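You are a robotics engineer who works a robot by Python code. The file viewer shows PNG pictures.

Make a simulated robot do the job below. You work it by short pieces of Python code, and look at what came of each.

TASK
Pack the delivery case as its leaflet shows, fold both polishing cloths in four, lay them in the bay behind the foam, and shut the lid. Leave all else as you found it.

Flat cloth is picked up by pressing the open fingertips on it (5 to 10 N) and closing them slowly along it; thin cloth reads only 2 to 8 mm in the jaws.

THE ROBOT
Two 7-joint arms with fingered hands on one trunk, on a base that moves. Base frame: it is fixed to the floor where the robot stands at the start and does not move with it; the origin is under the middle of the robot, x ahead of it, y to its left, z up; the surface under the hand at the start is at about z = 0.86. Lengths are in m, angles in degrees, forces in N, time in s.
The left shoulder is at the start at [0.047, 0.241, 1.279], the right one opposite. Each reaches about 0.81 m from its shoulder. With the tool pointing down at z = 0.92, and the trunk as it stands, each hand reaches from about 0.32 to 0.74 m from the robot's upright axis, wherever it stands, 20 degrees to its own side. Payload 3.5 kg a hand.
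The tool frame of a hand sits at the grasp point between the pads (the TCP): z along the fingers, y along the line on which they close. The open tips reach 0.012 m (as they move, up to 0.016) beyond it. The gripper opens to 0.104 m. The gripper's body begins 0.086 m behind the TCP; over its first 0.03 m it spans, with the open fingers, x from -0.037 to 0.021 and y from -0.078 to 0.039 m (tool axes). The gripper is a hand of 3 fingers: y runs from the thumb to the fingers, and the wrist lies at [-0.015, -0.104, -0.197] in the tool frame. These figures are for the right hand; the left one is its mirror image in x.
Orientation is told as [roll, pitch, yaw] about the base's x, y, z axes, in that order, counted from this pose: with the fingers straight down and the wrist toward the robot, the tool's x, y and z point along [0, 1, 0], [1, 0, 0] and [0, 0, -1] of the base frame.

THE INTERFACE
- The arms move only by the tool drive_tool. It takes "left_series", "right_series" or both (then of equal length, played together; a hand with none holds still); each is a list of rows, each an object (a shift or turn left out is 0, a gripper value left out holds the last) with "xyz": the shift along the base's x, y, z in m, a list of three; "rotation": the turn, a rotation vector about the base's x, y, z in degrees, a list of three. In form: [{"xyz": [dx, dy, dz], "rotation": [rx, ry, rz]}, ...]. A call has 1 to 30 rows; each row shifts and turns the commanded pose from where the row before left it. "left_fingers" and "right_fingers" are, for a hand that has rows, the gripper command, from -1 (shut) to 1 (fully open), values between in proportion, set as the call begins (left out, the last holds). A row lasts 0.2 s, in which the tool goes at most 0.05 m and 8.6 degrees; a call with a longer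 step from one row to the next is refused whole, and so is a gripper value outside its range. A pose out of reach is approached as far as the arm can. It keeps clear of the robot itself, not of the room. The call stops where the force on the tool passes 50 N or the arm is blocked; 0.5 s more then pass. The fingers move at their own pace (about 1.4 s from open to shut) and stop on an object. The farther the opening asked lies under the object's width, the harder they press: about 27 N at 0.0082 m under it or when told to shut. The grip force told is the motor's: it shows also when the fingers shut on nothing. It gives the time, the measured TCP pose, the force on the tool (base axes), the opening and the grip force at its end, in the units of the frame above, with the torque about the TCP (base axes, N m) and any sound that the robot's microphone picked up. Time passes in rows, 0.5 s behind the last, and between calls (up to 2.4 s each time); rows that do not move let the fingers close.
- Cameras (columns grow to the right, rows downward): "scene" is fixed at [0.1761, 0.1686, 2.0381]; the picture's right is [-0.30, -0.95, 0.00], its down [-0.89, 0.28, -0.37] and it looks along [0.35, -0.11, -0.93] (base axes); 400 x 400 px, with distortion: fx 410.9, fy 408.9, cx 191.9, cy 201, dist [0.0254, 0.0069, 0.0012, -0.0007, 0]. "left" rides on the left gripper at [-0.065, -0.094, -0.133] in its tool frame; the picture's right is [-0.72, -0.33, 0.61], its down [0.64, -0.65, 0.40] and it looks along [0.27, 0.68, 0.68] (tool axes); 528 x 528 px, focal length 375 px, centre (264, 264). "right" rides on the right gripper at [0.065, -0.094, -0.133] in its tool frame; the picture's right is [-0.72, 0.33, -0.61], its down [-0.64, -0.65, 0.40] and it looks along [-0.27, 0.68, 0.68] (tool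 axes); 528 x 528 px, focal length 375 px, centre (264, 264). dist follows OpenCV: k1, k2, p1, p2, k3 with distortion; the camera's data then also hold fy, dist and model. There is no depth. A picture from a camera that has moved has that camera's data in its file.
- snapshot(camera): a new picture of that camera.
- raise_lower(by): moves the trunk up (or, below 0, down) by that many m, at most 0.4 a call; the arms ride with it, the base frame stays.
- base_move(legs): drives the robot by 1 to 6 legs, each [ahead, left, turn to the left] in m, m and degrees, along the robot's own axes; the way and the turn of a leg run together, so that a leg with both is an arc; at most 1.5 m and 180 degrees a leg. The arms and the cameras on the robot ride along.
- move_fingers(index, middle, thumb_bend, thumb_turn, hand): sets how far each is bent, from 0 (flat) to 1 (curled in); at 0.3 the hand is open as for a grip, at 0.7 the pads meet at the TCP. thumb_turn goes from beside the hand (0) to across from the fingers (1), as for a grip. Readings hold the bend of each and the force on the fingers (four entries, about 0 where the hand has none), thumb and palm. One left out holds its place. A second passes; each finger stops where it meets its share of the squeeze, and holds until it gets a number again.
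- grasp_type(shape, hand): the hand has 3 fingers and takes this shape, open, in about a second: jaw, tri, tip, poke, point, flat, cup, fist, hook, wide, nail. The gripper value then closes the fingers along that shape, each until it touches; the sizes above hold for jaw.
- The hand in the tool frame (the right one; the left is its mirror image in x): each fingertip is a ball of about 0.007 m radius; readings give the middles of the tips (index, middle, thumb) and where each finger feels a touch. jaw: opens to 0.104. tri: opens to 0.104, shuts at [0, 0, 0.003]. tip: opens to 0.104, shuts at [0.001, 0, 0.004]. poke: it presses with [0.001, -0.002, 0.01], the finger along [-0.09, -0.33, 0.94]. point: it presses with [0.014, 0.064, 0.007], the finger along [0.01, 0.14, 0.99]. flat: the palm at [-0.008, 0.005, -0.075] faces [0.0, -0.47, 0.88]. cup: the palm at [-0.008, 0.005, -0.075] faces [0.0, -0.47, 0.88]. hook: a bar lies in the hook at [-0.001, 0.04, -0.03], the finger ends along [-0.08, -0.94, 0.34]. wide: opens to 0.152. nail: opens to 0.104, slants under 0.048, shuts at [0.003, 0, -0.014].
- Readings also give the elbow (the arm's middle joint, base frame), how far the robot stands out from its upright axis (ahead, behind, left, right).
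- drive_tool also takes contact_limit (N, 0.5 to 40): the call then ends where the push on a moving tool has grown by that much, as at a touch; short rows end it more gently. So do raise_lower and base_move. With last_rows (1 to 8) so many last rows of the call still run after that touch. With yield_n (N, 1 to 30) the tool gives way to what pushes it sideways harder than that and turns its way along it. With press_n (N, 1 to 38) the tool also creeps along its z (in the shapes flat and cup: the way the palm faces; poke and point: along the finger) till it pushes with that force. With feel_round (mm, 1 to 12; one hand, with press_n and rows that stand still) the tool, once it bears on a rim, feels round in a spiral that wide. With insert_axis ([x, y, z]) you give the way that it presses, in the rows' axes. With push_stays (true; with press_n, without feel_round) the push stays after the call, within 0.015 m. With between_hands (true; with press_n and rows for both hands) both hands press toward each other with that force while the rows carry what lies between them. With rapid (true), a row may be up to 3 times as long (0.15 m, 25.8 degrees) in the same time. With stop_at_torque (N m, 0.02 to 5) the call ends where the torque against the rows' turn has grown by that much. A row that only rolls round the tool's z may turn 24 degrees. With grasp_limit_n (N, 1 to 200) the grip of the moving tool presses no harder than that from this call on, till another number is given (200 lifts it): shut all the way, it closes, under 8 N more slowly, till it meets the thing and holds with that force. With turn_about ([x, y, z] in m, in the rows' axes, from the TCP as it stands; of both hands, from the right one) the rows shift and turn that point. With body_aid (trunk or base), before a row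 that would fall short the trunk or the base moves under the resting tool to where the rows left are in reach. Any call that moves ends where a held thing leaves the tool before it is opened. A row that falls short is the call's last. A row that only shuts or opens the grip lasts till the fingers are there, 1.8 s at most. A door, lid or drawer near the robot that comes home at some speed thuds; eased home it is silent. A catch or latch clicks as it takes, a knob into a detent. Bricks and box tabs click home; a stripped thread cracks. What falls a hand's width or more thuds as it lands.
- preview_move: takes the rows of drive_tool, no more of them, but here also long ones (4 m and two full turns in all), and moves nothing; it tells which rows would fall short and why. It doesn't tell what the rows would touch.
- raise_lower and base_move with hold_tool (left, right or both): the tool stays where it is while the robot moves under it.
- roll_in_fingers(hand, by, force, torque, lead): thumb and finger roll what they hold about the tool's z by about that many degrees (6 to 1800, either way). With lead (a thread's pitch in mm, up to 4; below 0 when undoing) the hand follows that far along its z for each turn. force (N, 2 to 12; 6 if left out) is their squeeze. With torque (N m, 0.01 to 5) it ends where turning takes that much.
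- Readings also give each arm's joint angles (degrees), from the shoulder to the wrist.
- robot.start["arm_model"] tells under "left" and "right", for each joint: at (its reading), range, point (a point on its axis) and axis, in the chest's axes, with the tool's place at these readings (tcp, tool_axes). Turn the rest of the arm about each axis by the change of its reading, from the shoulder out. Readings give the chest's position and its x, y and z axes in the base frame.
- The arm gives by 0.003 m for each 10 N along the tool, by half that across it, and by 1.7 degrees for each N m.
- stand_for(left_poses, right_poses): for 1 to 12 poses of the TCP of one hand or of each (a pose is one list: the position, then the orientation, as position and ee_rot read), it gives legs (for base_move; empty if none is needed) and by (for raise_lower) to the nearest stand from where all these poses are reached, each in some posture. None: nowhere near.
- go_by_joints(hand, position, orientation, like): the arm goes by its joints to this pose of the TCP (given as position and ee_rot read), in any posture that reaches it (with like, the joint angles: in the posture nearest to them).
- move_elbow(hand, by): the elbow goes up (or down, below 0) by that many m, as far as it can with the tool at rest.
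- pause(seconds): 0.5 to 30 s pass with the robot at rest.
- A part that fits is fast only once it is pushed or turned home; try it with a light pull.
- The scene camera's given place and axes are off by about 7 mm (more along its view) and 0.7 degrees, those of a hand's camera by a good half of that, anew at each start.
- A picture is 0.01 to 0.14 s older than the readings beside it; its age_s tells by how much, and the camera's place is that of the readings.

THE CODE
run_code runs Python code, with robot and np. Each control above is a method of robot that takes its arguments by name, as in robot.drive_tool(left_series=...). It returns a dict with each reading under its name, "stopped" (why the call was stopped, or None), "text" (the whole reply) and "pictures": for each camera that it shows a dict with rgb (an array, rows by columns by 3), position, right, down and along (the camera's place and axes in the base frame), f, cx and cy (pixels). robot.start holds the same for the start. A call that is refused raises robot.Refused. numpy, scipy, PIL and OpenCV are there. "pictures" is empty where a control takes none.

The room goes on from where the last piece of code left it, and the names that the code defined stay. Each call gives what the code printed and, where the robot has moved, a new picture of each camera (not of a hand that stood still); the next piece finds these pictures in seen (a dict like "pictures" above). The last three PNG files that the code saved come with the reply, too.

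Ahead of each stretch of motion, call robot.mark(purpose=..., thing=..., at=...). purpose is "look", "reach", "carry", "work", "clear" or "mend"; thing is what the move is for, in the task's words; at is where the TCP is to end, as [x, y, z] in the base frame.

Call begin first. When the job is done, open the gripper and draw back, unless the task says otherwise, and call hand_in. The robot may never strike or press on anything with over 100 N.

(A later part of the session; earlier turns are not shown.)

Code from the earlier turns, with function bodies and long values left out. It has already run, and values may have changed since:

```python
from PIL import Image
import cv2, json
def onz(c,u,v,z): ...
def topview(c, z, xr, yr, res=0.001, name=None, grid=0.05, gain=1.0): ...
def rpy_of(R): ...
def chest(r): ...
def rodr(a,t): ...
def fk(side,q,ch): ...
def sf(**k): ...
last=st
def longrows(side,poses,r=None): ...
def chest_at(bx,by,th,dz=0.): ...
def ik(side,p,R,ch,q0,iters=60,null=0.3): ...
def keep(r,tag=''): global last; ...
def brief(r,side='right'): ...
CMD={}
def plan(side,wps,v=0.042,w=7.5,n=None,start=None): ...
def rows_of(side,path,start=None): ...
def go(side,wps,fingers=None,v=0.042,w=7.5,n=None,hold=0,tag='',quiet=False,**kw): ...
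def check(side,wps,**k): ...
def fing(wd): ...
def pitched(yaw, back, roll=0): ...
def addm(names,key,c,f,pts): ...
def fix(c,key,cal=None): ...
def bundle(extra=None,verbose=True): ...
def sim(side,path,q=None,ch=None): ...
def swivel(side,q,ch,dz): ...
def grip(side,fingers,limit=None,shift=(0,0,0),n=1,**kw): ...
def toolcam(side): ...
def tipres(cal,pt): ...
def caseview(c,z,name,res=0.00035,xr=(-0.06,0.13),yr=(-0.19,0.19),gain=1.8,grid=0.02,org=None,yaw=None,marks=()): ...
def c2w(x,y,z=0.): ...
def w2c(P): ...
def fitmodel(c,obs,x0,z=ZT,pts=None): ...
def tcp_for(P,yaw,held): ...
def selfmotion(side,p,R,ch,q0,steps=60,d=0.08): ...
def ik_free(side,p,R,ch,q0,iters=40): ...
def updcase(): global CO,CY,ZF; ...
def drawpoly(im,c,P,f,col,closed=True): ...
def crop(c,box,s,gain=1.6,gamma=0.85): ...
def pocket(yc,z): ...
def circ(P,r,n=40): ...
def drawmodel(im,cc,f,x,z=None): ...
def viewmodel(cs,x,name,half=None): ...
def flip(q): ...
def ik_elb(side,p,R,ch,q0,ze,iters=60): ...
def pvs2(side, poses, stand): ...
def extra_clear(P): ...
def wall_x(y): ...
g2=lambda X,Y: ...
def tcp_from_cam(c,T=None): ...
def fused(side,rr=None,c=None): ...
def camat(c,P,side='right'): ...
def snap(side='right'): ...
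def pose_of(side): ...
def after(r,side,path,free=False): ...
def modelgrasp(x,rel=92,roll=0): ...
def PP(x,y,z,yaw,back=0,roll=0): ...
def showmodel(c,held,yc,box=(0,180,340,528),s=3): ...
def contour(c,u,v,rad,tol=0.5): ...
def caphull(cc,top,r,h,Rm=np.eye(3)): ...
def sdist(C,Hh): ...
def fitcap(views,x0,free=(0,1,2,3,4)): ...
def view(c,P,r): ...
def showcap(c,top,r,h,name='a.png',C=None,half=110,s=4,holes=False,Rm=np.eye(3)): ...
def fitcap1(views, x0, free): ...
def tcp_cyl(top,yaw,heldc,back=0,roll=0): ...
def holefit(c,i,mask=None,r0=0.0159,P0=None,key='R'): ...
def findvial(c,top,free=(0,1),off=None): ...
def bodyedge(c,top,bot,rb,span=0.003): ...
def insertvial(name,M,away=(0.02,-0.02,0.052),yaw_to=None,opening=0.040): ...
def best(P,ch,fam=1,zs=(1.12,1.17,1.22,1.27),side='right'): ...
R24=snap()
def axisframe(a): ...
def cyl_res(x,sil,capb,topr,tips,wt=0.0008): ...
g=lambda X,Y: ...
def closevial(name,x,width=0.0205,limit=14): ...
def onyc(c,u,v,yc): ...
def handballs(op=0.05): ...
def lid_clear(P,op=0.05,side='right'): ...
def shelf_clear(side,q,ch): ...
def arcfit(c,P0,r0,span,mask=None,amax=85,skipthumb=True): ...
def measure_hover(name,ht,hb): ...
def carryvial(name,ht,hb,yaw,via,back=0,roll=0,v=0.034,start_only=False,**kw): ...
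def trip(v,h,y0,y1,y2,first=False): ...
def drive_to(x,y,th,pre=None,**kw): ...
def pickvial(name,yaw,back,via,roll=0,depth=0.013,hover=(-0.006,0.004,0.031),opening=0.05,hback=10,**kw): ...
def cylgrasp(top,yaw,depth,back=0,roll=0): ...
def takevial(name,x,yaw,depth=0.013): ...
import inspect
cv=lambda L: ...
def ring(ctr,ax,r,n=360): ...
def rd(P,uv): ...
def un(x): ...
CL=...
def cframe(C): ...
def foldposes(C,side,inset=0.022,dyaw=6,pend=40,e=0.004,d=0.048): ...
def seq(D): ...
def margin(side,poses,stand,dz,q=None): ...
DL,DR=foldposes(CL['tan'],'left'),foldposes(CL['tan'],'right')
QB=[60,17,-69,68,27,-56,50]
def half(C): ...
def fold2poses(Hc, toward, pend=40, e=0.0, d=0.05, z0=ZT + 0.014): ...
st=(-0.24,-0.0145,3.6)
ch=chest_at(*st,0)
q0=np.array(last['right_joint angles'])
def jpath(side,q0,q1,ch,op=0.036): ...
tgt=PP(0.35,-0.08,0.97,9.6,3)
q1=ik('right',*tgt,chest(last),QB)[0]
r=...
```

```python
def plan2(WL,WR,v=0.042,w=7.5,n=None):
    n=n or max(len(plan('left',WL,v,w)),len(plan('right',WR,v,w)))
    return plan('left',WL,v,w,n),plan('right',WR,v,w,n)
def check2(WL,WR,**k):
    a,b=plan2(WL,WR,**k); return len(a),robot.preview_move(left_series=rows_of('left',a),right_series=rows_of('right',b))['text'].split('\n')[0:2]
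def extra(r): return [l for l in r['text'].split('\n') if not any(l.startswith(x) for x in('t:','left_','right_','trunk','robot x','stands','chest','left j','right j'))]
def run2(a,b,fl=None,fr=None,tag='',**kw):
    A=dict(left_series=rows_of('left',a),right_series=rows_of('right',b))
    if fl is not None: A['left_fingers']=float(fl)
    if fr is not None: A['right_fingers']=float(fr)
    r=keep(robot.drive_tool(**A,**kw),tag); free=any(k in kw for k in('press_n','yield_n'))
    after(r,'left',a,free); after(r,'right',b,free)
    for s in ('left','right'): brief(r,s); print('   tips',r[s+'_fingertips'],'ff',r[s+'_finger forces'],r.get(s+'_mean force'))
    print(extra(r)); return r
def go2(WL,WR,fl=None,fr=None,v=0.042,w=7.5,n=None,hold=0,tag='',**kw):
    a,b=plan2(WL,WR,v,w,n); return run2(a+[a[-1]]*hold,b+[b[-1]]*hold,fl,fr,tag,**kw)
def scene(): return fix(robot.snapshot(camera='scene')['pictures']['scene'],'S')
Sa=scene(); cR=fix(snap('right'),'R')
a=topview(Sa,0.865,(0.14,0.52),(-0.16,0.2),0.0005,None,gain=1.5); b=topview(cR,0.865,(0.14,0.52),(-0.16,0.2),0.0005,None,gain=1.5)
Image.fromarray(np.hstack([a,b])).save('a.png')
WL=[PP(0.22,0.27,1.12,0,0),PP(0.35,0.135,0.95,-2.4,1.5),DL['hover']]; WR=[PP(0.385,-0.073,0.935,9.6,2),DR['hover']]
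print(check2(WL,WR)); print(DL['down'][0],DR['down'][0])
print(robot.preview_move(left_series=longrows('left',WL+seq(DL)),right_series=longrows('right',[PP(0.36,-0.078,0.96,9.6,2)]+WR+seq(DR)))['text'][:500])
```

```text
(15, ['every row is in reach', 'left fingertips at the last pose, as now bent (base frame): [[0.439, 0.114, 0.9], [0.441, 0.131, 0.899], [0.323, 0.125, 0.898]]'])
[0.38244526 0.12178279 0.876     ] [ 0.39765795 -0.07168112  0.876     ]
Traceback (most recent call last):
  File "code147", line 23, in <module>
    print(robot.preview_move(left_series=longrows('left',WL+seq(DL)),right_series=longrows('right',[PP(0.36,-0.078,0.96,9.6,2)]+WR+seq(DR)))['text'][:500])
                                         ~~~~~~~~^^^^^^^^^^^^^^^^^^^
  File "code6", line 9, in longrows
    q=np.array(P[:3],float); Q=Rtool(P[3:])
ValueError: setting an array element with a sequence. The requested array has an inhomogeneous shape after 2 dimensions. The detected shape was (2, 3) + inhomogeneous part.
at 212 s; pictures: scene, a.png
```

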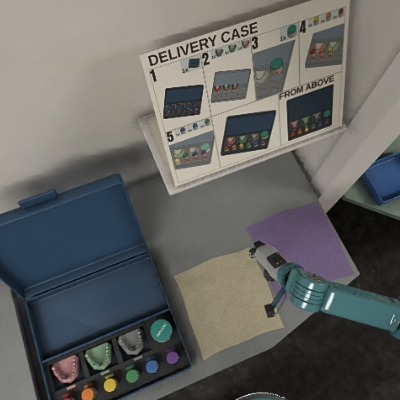

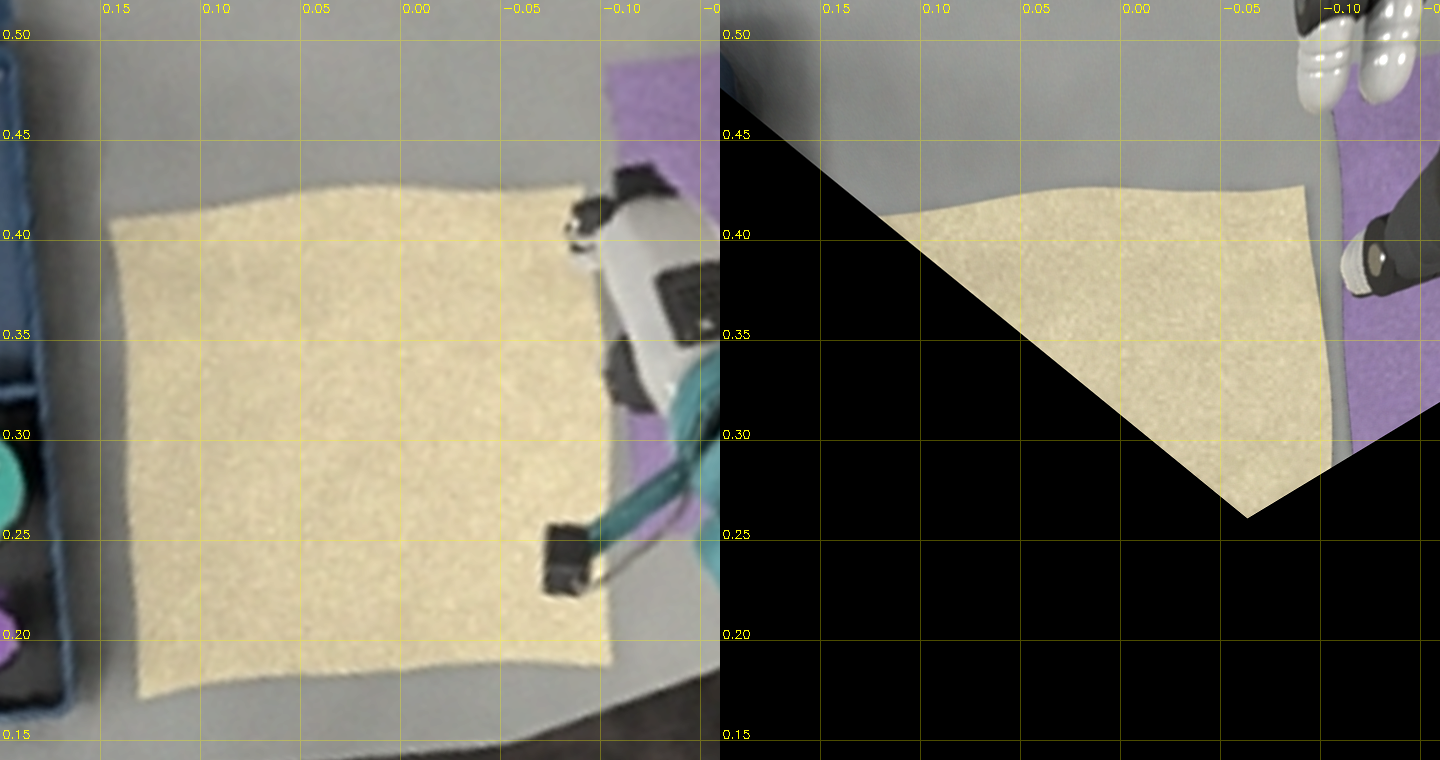

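```python
CL['tan'][0]=(0.4105,0.1455); CL['tan'][1]=(0.4265,-0.092)
DL,DR=foldposes(CL['tan'],'left'),foldposes(CL['tan'],'right')
WL=[PP(0.22,0.27,1.12,0,0),PP(0.35,0.135,0.95,-2.4,1.5),DL['hover']]; WR=[PP(0.385,-0.073,0.935,9.6,2),DR['hover']]
print(robot.preview_move(left_series=rows_of('left',WL+seq(DL)),right_series=rows_of('right',[PP(0.36,-0.078,0.96,9.6,2)]+WR+seq(DR)))['text'][:700])
```

```text
every row is in reach
left fingertips at the last pose, as now bent (base frame): [[0.208, 0.101, 0.961], [0.21, 0.118, 0.961], [0.118, 0.111, 0.887]]
right fingertips at the last pose, as now bent (base frame): [[0.198, -0.074, 0.939], [0.2, -0.091, 0.939], [0.159, -0.087, 0.907]]
at 212 s; pictures: scene
```

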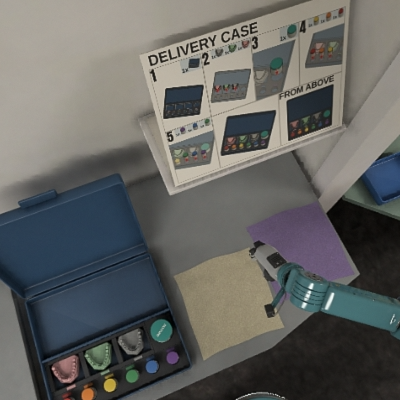

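```python
DL,DR=foldposes(CL['tan'],'left',d=0.051),foldposes(CL['tan'],'right',d=0.051)
for D in (DL,DR): D['hover']=(D['down'][0]+[0,0,0.014],D['down'][1])
WL=[PP(0.22,0.27,1.12,0,0),PP(0.35,0.135,0.95,-2.4,1.5),DL['hover']]; WR=[PP(0.385,-0.073,0.935,9.6,2),DR['hover']]
robot.mark(purpose='reach',thing='tan polishing cloth',at=DL['down'][0].tolist())
r=go2(WL,WR,fl=fing(0.036),tag='hover tan')
cL,cR=snap('left'),snap('right')
def tipsw(side,r=None):
    r=r or last; p,R=pose_of(side); return np.array([p+R@np.array(t) for t in r[side+'_fingertips']])
def tv_tips(c,side,xr,yr,z=0.865,res=0.00025,gain=1.5):
    im=topview(fix(c,side[0].upper()),z,xr,yr,res,None,grid=0.02,gain=gain)
    for t in tipsw(side): cv2.circle(im,(int((yr[1]-t[1])/res),int((xr[1]-t[0])/res)),5,(255,0,0),-1)
    return im
Image.fromarray(np.hstack([tv_tips(cL,'left',(0.31,0.46),(0.03,0.18)),tv_tips(cR,'right',(0.31,0.46),(-0.13,0.02))])).save('a.png')
print(tipsw('left').round(4),tipsw('right').round(4))
```

```text
t 215.9 stop None pos [0.3818, 0.1209, 0.8903] rot [-0.1, -1.4, -2.3] F [0.5, -0.3, -1.2] T [0.0, 0.0, 0.01] w 0.0346 gf 0.2 q [57.4, 13.0, -59.6, 61.8, 25.1, -57.7, 41.3] elb [0.0356, 0.2881, 1.1103]
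   tips [[-0.0064, 0.0246, 0.003], [0.0111, 0.0248, 0.0047], [0.0001, -0.0254, 0.003]] ff [0.0, 0.0, 0.0, 0.0, 0.0, 0.0] None
t 215.9 stop None pos [0.3968, -0.0699, 0.8904] rot [0.0, -1.8, 9.6] F [-0.8, 0.9, -0.5] T [0.0, -0.05, -0.02] w 0.0358 gf 0.2 q [62.0, 13.9, -68.7, 60.0, 30.4, -54.3, 45.4] elb [0.076, -0.2811, 1.128]
   tips [[0.0055, 0.025, 0.0044], [-0.011, 0.0245, 0.0035], [0.0004, -0.0263, 0.0036]] ff [0.1, 0.0, 0.0, 0.1, 0.0, 0.0] None
['stops so far: 1']
[[0.406  0.1143 0.8879]
 [0.407  0.1318 0.8862]
 [0.3563 0.1229 0.8866]] [[ 0.4199 -0.0612  0.8866]
 [ 0.4221 -0.0775  0.8875]
 [ 0.3702 -0.0747  0.8859]]
at 216 s; pictures: scene, right, left, a.png
```

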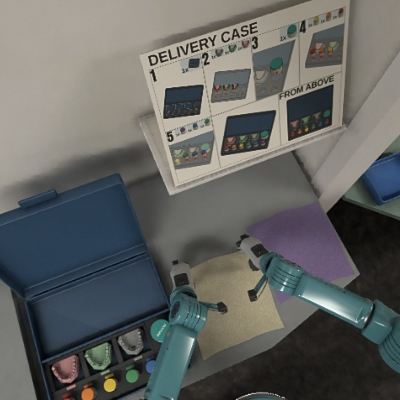

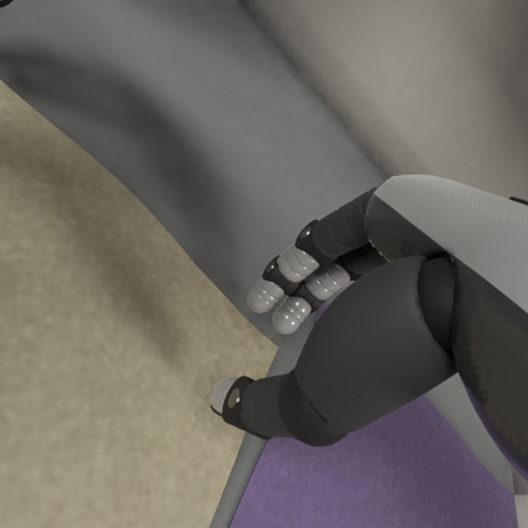

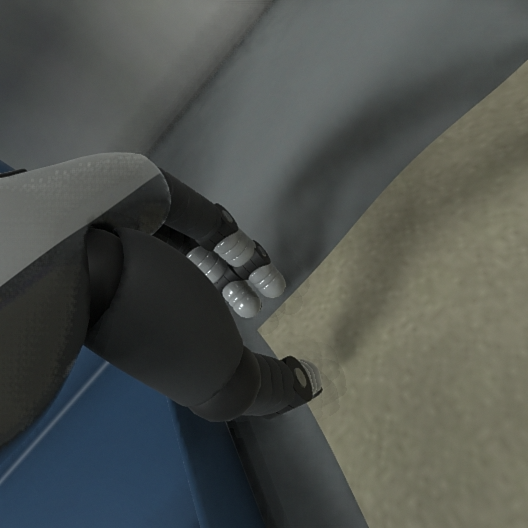

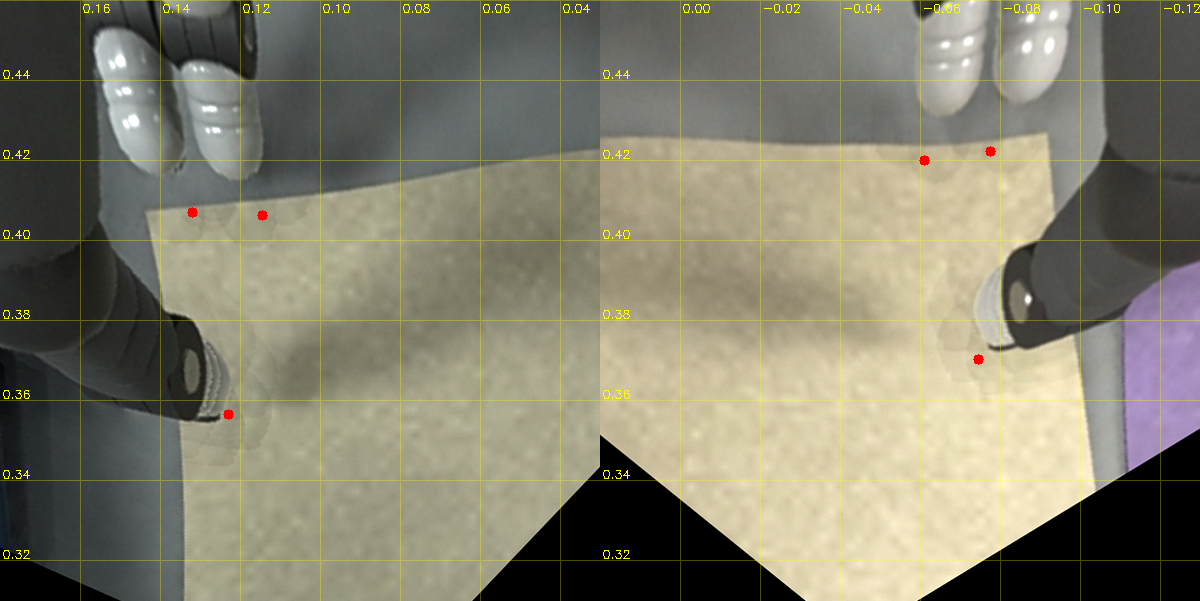

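```python
u,v,L,th=cframe(CL['tan']); U=np.r_[u,0]
robot.mark(purpose='work',thing='tan polishing cloth',at=DL['shut'][0].tolist())
def lin(side,d,n,hold=0):
    p,R=pose_of(side); d=np.array(d,float); P=[(p+d*(i+1)/n,R) for i in range(n)]; return P+[P[-1]]*hold
d=-0.0015*U+[0,0,-0.011]
r=run2(lin('left',d,2,5),lin('right',d,2,5),tag='press tan',press_n=7)
cL0,cR0=snap('left'),snap('right'); print(tipsw('left').round(4),tipsw('right').round(4))
```

```text
t 217.8 stop None pos [0.381, 0.1215, 0.8726] rot [-0.2, -1.4, -2.4] F [-0.9, 1.6, 6.7] T [0.0, 0.22, -0.07] w 0.0362 gf 0.1 q [56.4, 11.8, -59.7, 58.5, 24.4, -54.7, 40.9] elb [0.0344, 0.2819, 1.1052]
   tips [[-0.0064, 0.0246, 0.003], [0.0111, 0.0248, 0.0047], [0.0013, -0.0256, 0.0029]] ff [0.0, 0.0, 0.0, 0.1, 0.0, 0.1] [-0.76, 0.78, 5.94]
t 217.8 stop None pos [0.3933, -0.0697, 0.8738] rot [-0.2, -1.4, 9.8] F [0.7, -0.9, 8.3] T [-0.04, 0.22, -0.03] w 0.0347 gf 0.0 q [60.9, 12.5, -68.9, 56.7, 29.8, -52.0, 44.7] elb [0.0757, -0.2746, 1.1218]
   tips [[0.0055, 0.025, 0.0044], [-0.011, 0.0245, 0.0035], [0.0004, -0.0263, 0.0036]] ff [0.1, 0.1, 0.1, 0.0, 0.1, 0.1] [-0.46, -0.46, 6.58]
['stops so far: 1']
[[0.405  0.1139 0.8697]
 [0.406  0.1314 0.8679]
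 [0.3552 0.1237 0.8685]] [[ 0.4173 -0.0604  0.8689]
 [ 0.4196 -0.0767  0.8698]
 [ 0.3676 -0.0741  0.8685]]
at 218 s; pictures: scene, right, left
```

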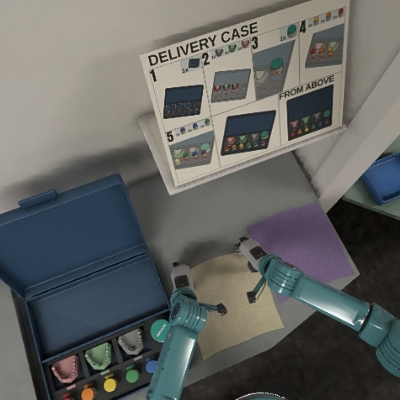

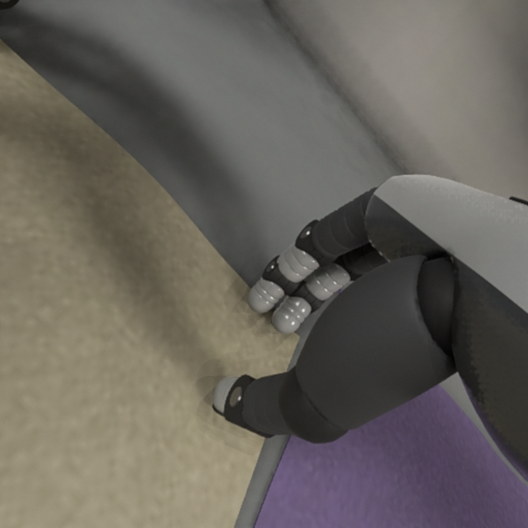

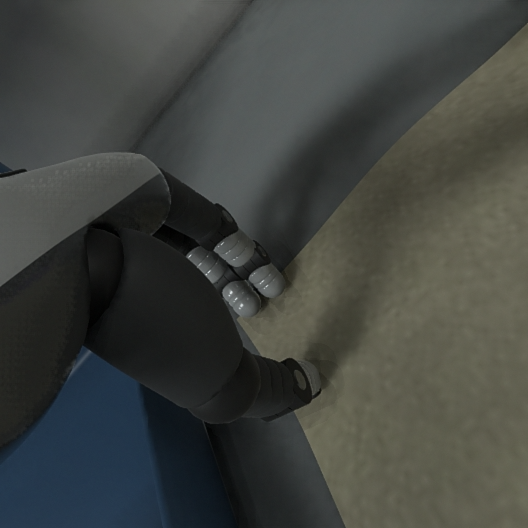

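```python
def tilt(side,deg,n=1,hold=3):
    p,R=pose_of(side); P=[(p,rodr(R[:,0],np.radians(deg*(i+1)/n))@R) for i in range(n)]; return P+[P[-1]]*hold
def cop(side,r=None):
    r=r or last; p,R=fused(side,r); F=R.T@np.array(r.get(side+'_mean force') or r[side+'_ft_force']); T=R.T@np.array(r[side+'_torque'])
    return np.round([-(T[1]-0.011*F[0])/F[2],(T[0]+0.011*F[1])/F[2]],4)
print(cop('left'),cop('right'))
r=run2(tilt('left',1.4),tilt('right',1.4),tag='level',press_n=7); print(cop('left'),cop('right'))
```

```text
[-0.0031 -0.0357] [ 0.0002 -0.0333]
t 219.1 stop None pos [0.3813, 0.121, 0.8726] rot [0.1, -0.2, -2.5] F [-1.0, -0.4, 6.1] T [0.02, 0.12, 0.04] w 0.0333 gf 0.2 q [57.2, 11.0, -59.7, 56.9, 25.7, -55.5, 39.5] elb [0.0368, 0.2764, 1.1078]
   tips [[-0.0064, 0.0246, 0.003], [0.0111, 0.0248, 0.0047], [-0.0005, -0.0256, 0.004]] ff [0.1, 0.0, 0.0, 0.0, 0.1, 0.0] [-0.21, 0.43, 6.52]
t 219.1 stop None pos [0.3944, -0.0703, 0.8725] rot [0.0, -0.3, 9.8] F [-1.1, -0.5, 5.2] T [-0.01, -0.05, -0.02] w 0.0378 gf 0.1 q [61.4, 11.8, -68.7, 55.0, 31.3, -52.0, 43.1] elb [0.0741, -0.2705, 1.1242]
   tips [[0.0055, 0.025, 0.0044], [-0.011, 0.0245, 0.0035], [-0.0004, -0.0257, 0.0024]] ff [0.0, 0.1, 0.0, 0.1, 0.2, 0.1] [-0.01, -0.24, 5.25]
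['stops so far: 1']
[ 0.0016 -0.0182] [-0.003   0.0091]
at 219 s; pictures: scene, right
```

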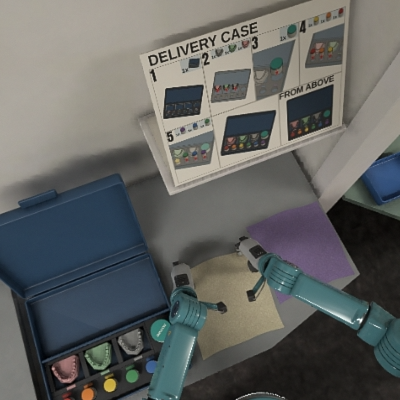

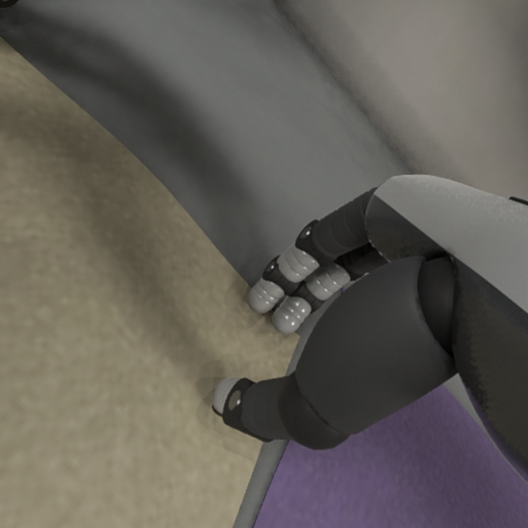

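```python
a=lin('left',-0.017*U,5,4); a=[(p,rodr(R[:,0],np.radians(0.4))@R) for p,R in a]
r=run2(a,lin('right',-0.017*U,5,4),fl=-1,fr=-1,tag='pinch tan',press_n=7,grasp_limit_n=7); print(cop('left'),cop('right'))
def two(box=(170,230,360,440),s=4):
    a=snap('left'); b=snap('right')
    A,_=crop(a,(528-box[2],box[1],528-box[0],box[3]),s,2.0,0.8); B,_=crop(b,box,s,1.5,0.85); Image.fromarray(np.hstack([A,B])).save('a.png'); return a,b
cL1,cR1=two()
```

```text
t 221.4 stop None pos [0.3636, 0.1202, 0.8747] rot [0.0, -0.2, -2.5] F [1.9, -0.6, 7.0] T [0.0, 0.02, -0.02] w 0.0 gf 7.0 q [55.0, 13.7, -59.6, 64.0, 24.3, -58.5, 42.0] elb [0.0277, 0.2924, 1.1012]
   tips [[-0.006, 0.0041, 0.0047], [0.0126, 0.0031, 0.0052], [0.0001, -0.0069, 0.0051]] ff [0.0, 0.1, 0.0, 0.0, 0.0, 0.1] [1.75, -0.38, 7.26]
t 221.4 stop None pos [0.379, -0.0697, 0.8738] rot [-0.1, -0.6, 9.9] F [-0.2, 2.0, 7.7] T [-0.03, 0.04, 0.0] w 0.0001 gf 6.8 q [59.5, 14.8, -68.7, 62.5, 28.9, -55.0, 46.5] elb [0.0695, -0.2852, 1.1161]
   tips [[0.0059, 0.0025, 0.0039], [-0.0117, 0.002, 0.0043], [-0.0015, -0.0109, 0.0036]] ff [0.0, 0.0, 0.0, 0.0, 0.0, 0.0] [0.59, 0.89, 8.01]
['stops so far: 1']
[ 0.0003 -0.0055] [-0.0039 -0.0067]
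at 221 s; pictures: scene, right, left, a.png
```

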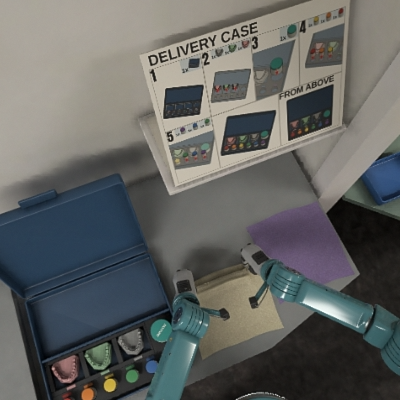

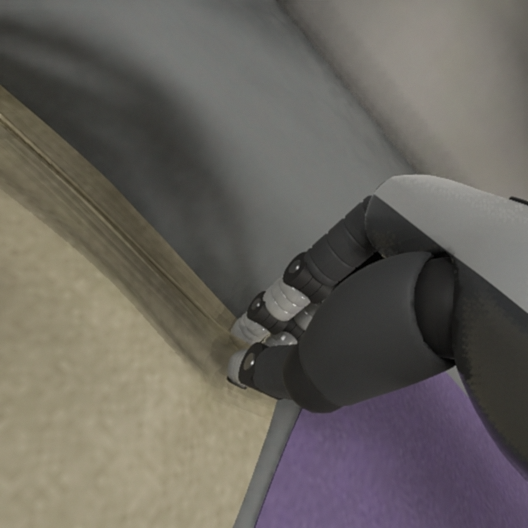

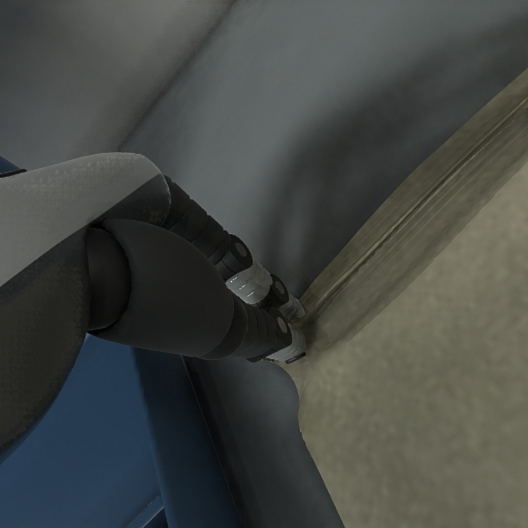

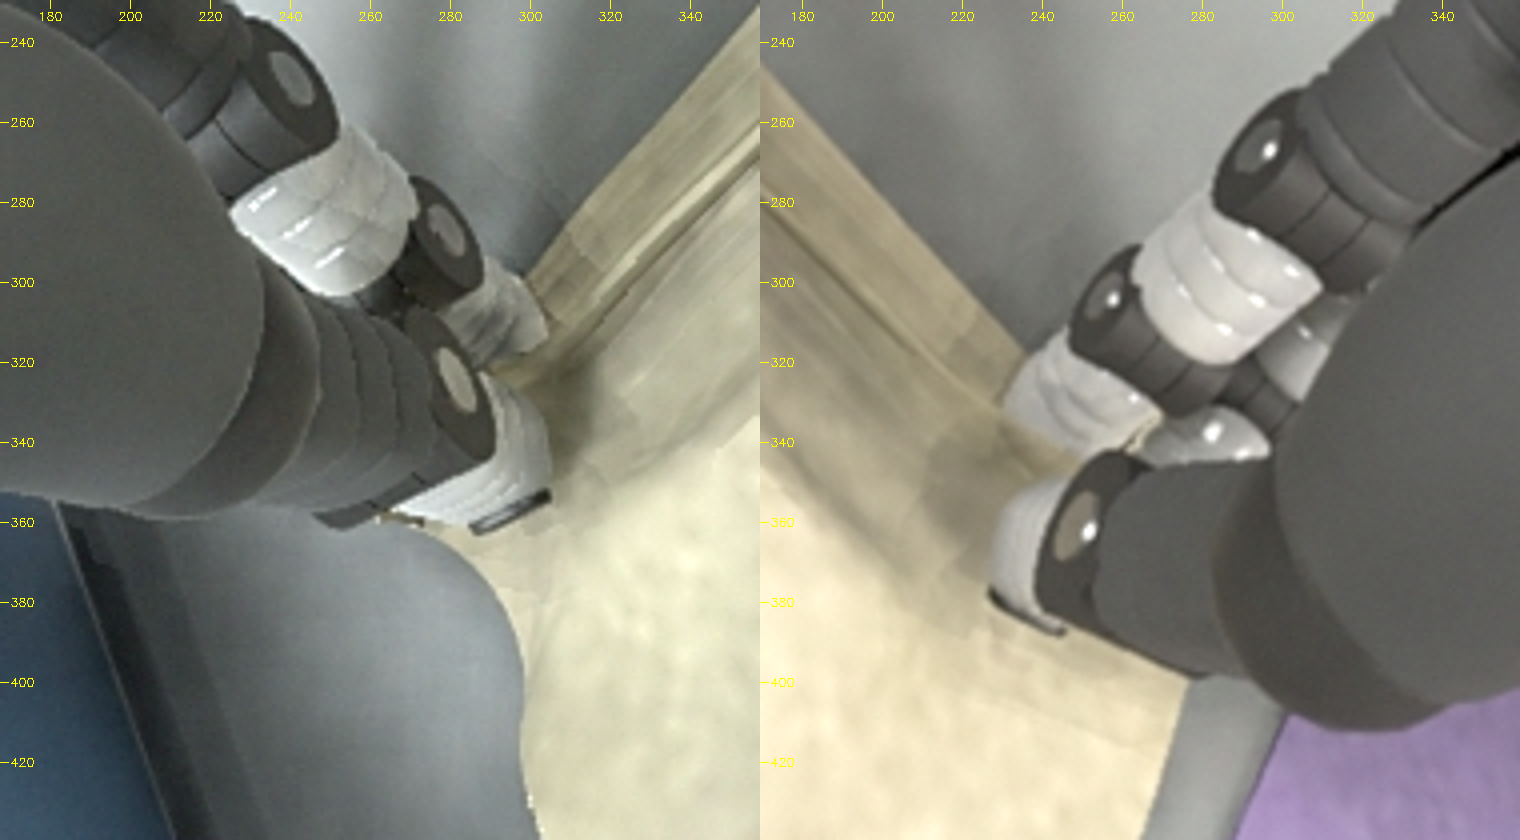

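```python
ZP=0.8725
def arcposes(C,side,start,sp,pend=40,inset=0.022,dyaw=6,zend=0.013,apex=0.055):
    u,v,L,th=cframe(C); sg=1 if side=='left' else -1
    N=(C[3] if sg>0 else C[2])-sg*inset*v; F=start[:2]; s0=np.linalg.norm(F-N); yaw=th-sg*dyaw
    P=lambda s,z,b:PP(*(N+(F-N)*s/s0),z,yaw,b)
    return [P(sp-0.022,ZP+0.028,5),P(L/2,ZP+apex,pend*0.45),P(L-sp+0.025,ZP+0.035,pend*0.85),P(L-sp,ZP+zend,pend)],s0
AL,s0=arcposes(CL['tan'],'left',pose_of('left')[0],0.192); AR,s1=arcposes(CL['tan'],'right',pose_of('right')[0],0.192); print(s0,s1)
robot.mark(purpose='work',thing='tan polishing cloth',at=AL[-1][0].tolist())
def up(side,z,dx=0): p,R=pose_of(side); return (p+[dx,0,z],R)
r=go2([up('left',0.008,-0.002),AL[0]],[up('right',0.008,-0.002),AR[0]],v=0.012,w=3,tag='lift tan')
cL1,cR1=two((120,200,380,460),3)
```

```text
0.19201465112464525 0.1927428910890024
t 222.9 stop None pos [0.3401, 0.1191, 0.8971] rot [0.0, -4.6, -2.5] F [-0.7, -2.0, 0.2] T [-0.01, 0.03, 0.03] w 0.0 gf 6.8 q [51.0, 19.4, -59.2, 79.9, 18.2, -63.4, 48.4] elb [0.0085, 0.3204, 1.0861]
   tips [[-0.006, 0.0041, 0.0047], [0.012, 0.0018, 0.0049], [0.0001, -0.0069, 0.0051]] ff [0.0, 0.0, 0.1, 0.0, 0.1, 0.0] None
t 222.9 stop None pos [0.3552, -0.073, 0.8961] rot [0.1, -4.5, 9.3] F [-0.3, 3.0, -0.9] T [-0.01, -0.01, 0.01] w 0.0001 gf 7.2 q [56.6, 21.0, -68.2, 78.5, 22.3, -60.8, 54.0] elb [0.0595, -0.3199, 1.1098]
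   tips [[0.0059, 0.0025, 0.0039], [-0.0108, 0.0019, 0.0051], [-0.0015, -0.0109, 0.0036]] ff [0.1, 0.0, 0.0, 0.0, 0.0, 0.1] None
['stops so far: 1']
at 223 s; pictures: scene, right, left, a.png
```

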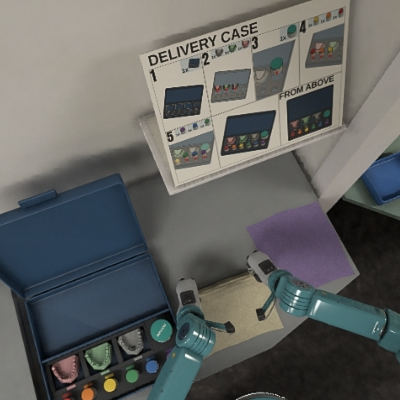

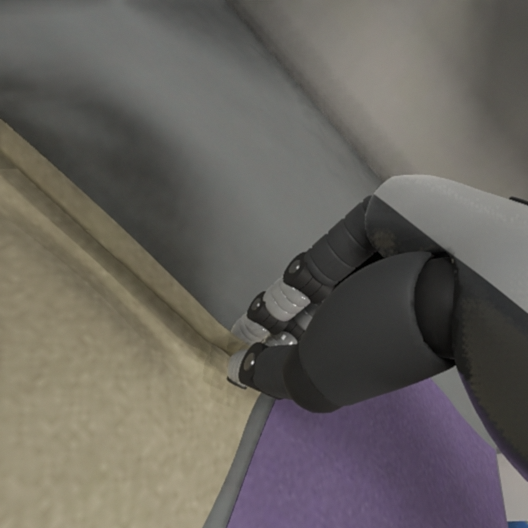

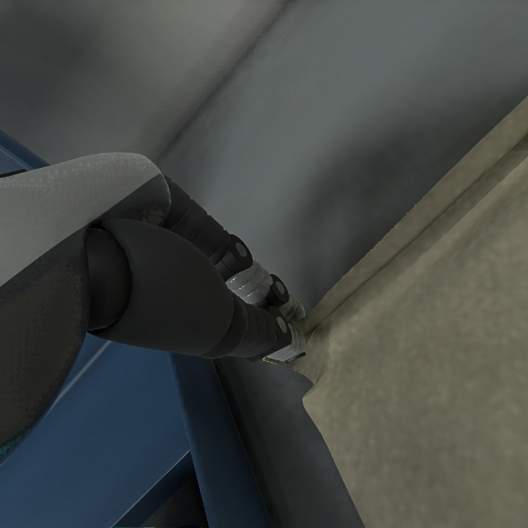

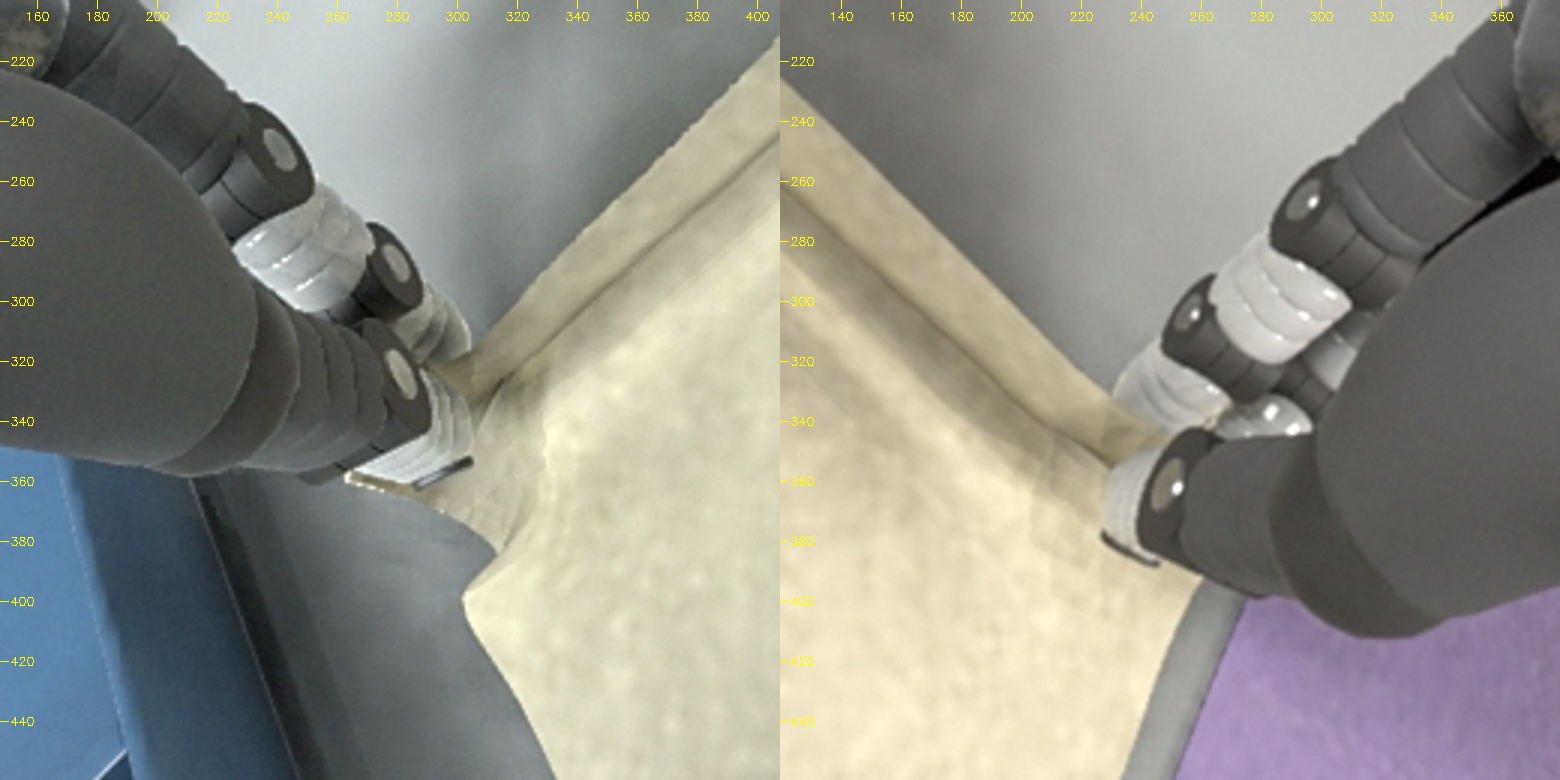

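```python
Sb=scene(); a=topview(Sb,0.863,(0.12,0.48),(-0.16,0.2),0.0004,'a.png',gain=1.5)
```

```text
at 223 s; pictures: a.png
```

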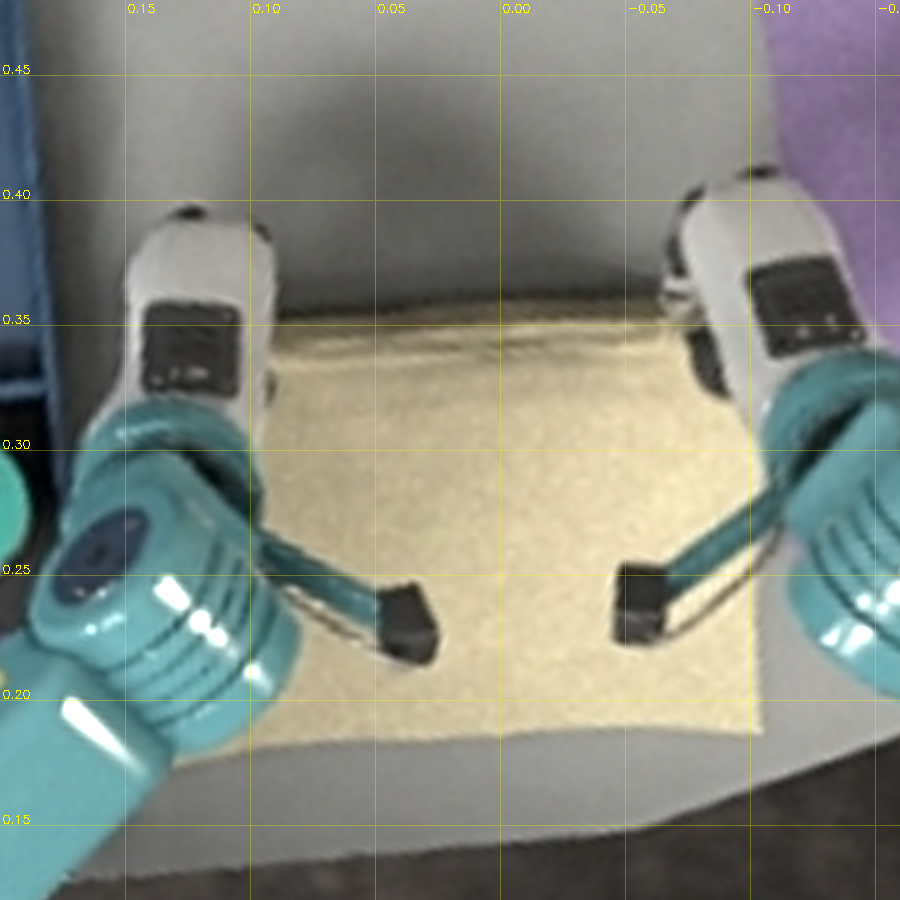

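```python
def FP(C,side,s,z,b,inset=0.0235,dyaw=6):
    u,v,L,th=cframe(C); sg=1 if side=='left' else -1
    F=(C[0] if sg>0 else C[1])-sg*inset*v; N=(C[3] if sg>0 else C[2])-sg*inset*v
    return PP(*(N+(F-N)/np.linalg.norm(F-N)*s),ZP+z,th-sg*dyaw,b)
K=[(0.158,0.05,7),(0.122,0.075,15),(0.085,0.058,27),(0.06,0.034,36)]
WL=[FP(CL['tan'],'left',*k) for k in K]; WR=[FP(CL['tan'],'right',*k) for k in K]
print(check2(WL,WR,v=0.018,w=4)[1][0])
r=go2(WL,WR,v=0.018,w=4,tag='arc tan')
Sb=scene(); a=topview(Sb,0.863,(0.12,0.48),(-0.16,0.2),0.0004,'a.png',gain=1.5)
```

```text
every row is in reach
t 225.7 stop None pos [0.2323, 0.1114, 0.9059] rot [0.1, -35.7, -2.4] F [0.4, -0.7, -0.3] T [-0.01, -0.03, 0.03] w 0.0 gf 7.3 q [25.2, 32.0, -65.3, 110.5, -38.2, -60.8, 80.3] elb [-0.1115, 0.375, 1.0301]
   tips [[-0.0067, 0.0044, 0.0042], [0.0117, 0.0012, 0.0046], [0.0001, -0.0069, 0.0051]] ff [0.1, 0.1, 0.0, 0.1, 0.0, 0.0] None
t 225.7 stop None pos [0.2469, -0.0792, 0.9054] rot [0.3, -35.6, 9.1] F [0.4, 0.9, -0.8] T [0.05, 0.0, -0.01] w 0.0001 gf 6.8 q [33.5, 34.0, -75.1, 109.8, -36.3, -64.9, 87.2] elb [-0.0408, -0.3883, 1.0489]
   tips [[0.0059, 0.0025, 0.0039], [-0.0108, 0.0019, 0.0051], [-0.0015, -0.0109, 0.0036]] ff [0.0, 0.0, 0.0, 0.0, 0.0, 0.0] None
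['stops so far: 1']
at 226 s; pictures: scene, right, left, a.png
```

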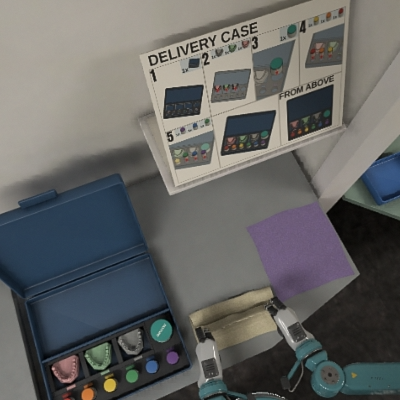

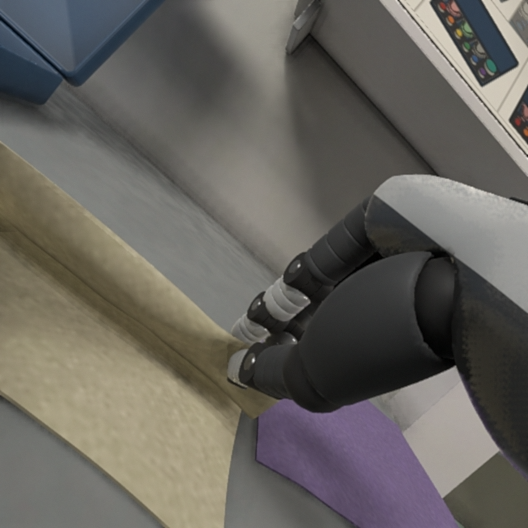

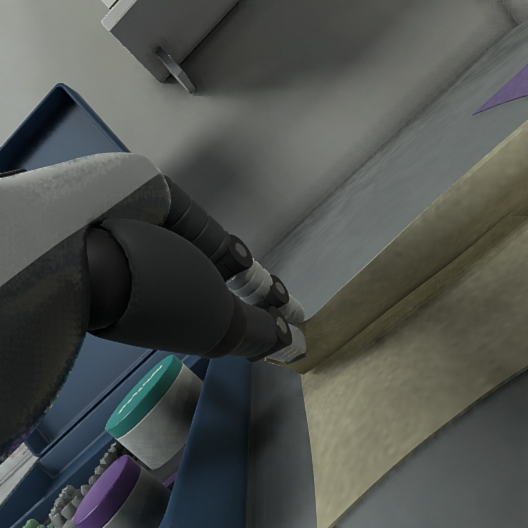

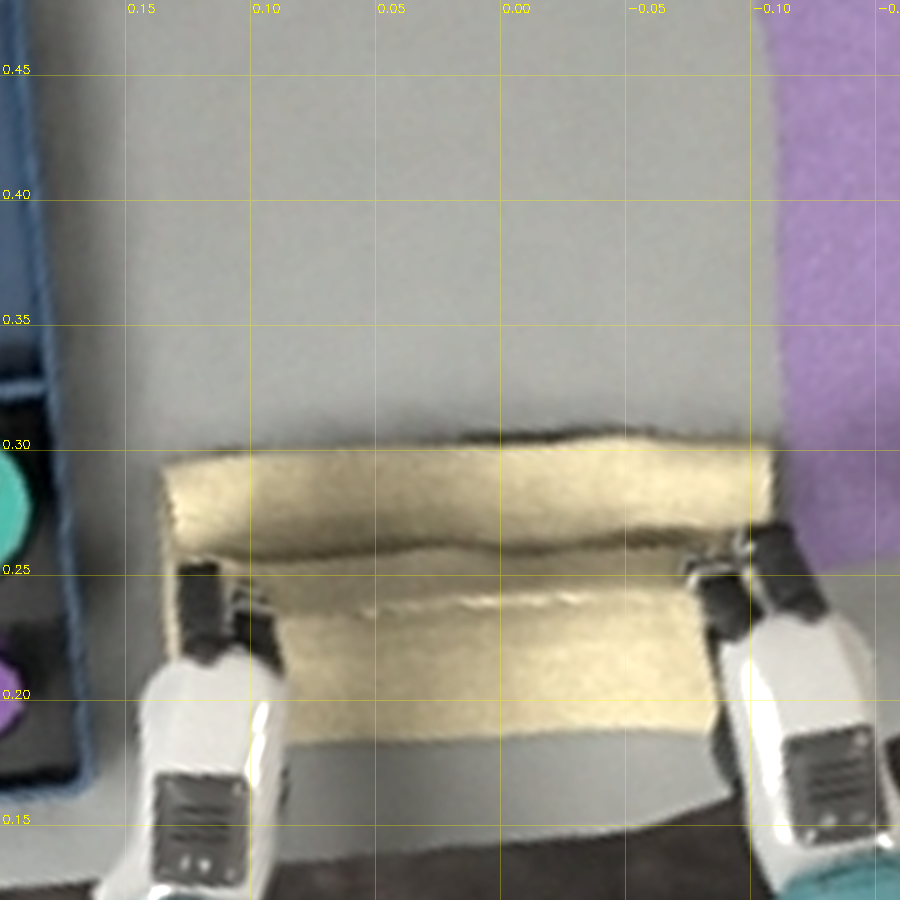

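```python
K=[(0.047,0.02,39),(0.040,0.012,40)]
WL=[FP(CL['tan'],'left',*k) for k in K]; WR=[FP(CL['tan'],'right',*k) for k in K]
r=go2(WL,WR,v=0.012,w=4,tag='lay tan')
Sb=scene(); a=topview(Sb,0.863,(0.12,0.36),(-0.16,0.2),0.0004,None,gain=1.5)
d=[-0.001,0,0.005]
r=run2(lin('left',d,2,1),lin('right',d,2,1),fl=fing(0.025),fr=fing(0.025),tag='open tan')
Sb=scene(); b=topview(Sb,0.863,(0.12,0.36),(-0.16,0.2),0.0004,None,gain=1.5)
Image.fromarray(np.vstack([a,b])).save('b.png'); cL1,cR1=two((100,220,380,480),3)
```

```text
t 227.8 stop None pos [0.2126, 0.1098, 0.8855] rot [0.3, -39.6, -2.6] F [-0.8, -0.6, 0.6] T [0.0, -0.01, 0.0] w 0.0 gf 7.4 q [19.9, 31.5, -66.6, 107.6, -51.1, -59.1, 88.0] elb [-0.1333, 0.371, 1.0191]
   tips [[-0.0067, 0.0044, 0.0042], [0.0117, 0.0012, 0.0046], [0.0001, -0.0069, 0.0051]] ff [0.0, 0.1, 0.0, 0.1, 0.1, 0.0] None
t 227.8 stop None pos [0.2277, -0.0808, 0.8849] rot [-0.3, -39.7, 9.5] F [-0.8, 0.0, -0.2] T [0.03, 0.0, 0.0] w 0.0001 gf 6.7 q [28.6, 33.5, -76.8, 106.9, -48.2, -64.5, 93.7] elb [-0.0612, -0.3863, 1.0384]
   tips [[0.0059, 0.0025, 0.0039], [-0.0108, 0.0019, 0.0051], [-0.0015, -0.0109, 0.0036]] ff [0.0, 0.0, 0.0, 0.0, 0.1, 0.0] None
['stops so far: 1']
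t 228.9 stop None pos [0.2111, 0.1115, 0.8885] rot [0.3, -39.6, -2.6] F [0.0, 0.0, 0.8] T [-0.02, 0.0, -0.02] w 0.0247 gf 0.0 q [19.9, 31.9, -66.4, 108.7, -50.4, -59.5, 87.1] elb [-0.136, 0.3689, 1.0206]
   tips [[-0.0066, 0.0191, 0.0037], [0.0117, 0.0204, 0.0042], [-0.0002, -0.0212, 0.0035]] ff [0.0, 0.1, 0.0, 0.0, 0.0, 0.1] None
t 228.9 stop None pos [0.2269, -0.0815, 0.8906] rot [-0.3, -39.7, 9.5] F [0.4, 0.0, 0.5] T [0.02, -0.02, -0.01] w 0.0238 gf 0.1 q [28.6, 33.8, -76.6, 108.1, -47.7, -65.0, 92.7] elb [-0.0588, -0.3871, 1.0379]
   tips [[0.0063, 0.0202, 0.0044], [-0.0108, 0.0185, 0.0041], [0.0002, -0.0215, 0.0029]] ff [0.0, 0.1, 0.1, 0.0, 0.1, 0.0] None
['stops so far: 1']
at 229 s; pictures: scene, right, left, b.png, a.png
```

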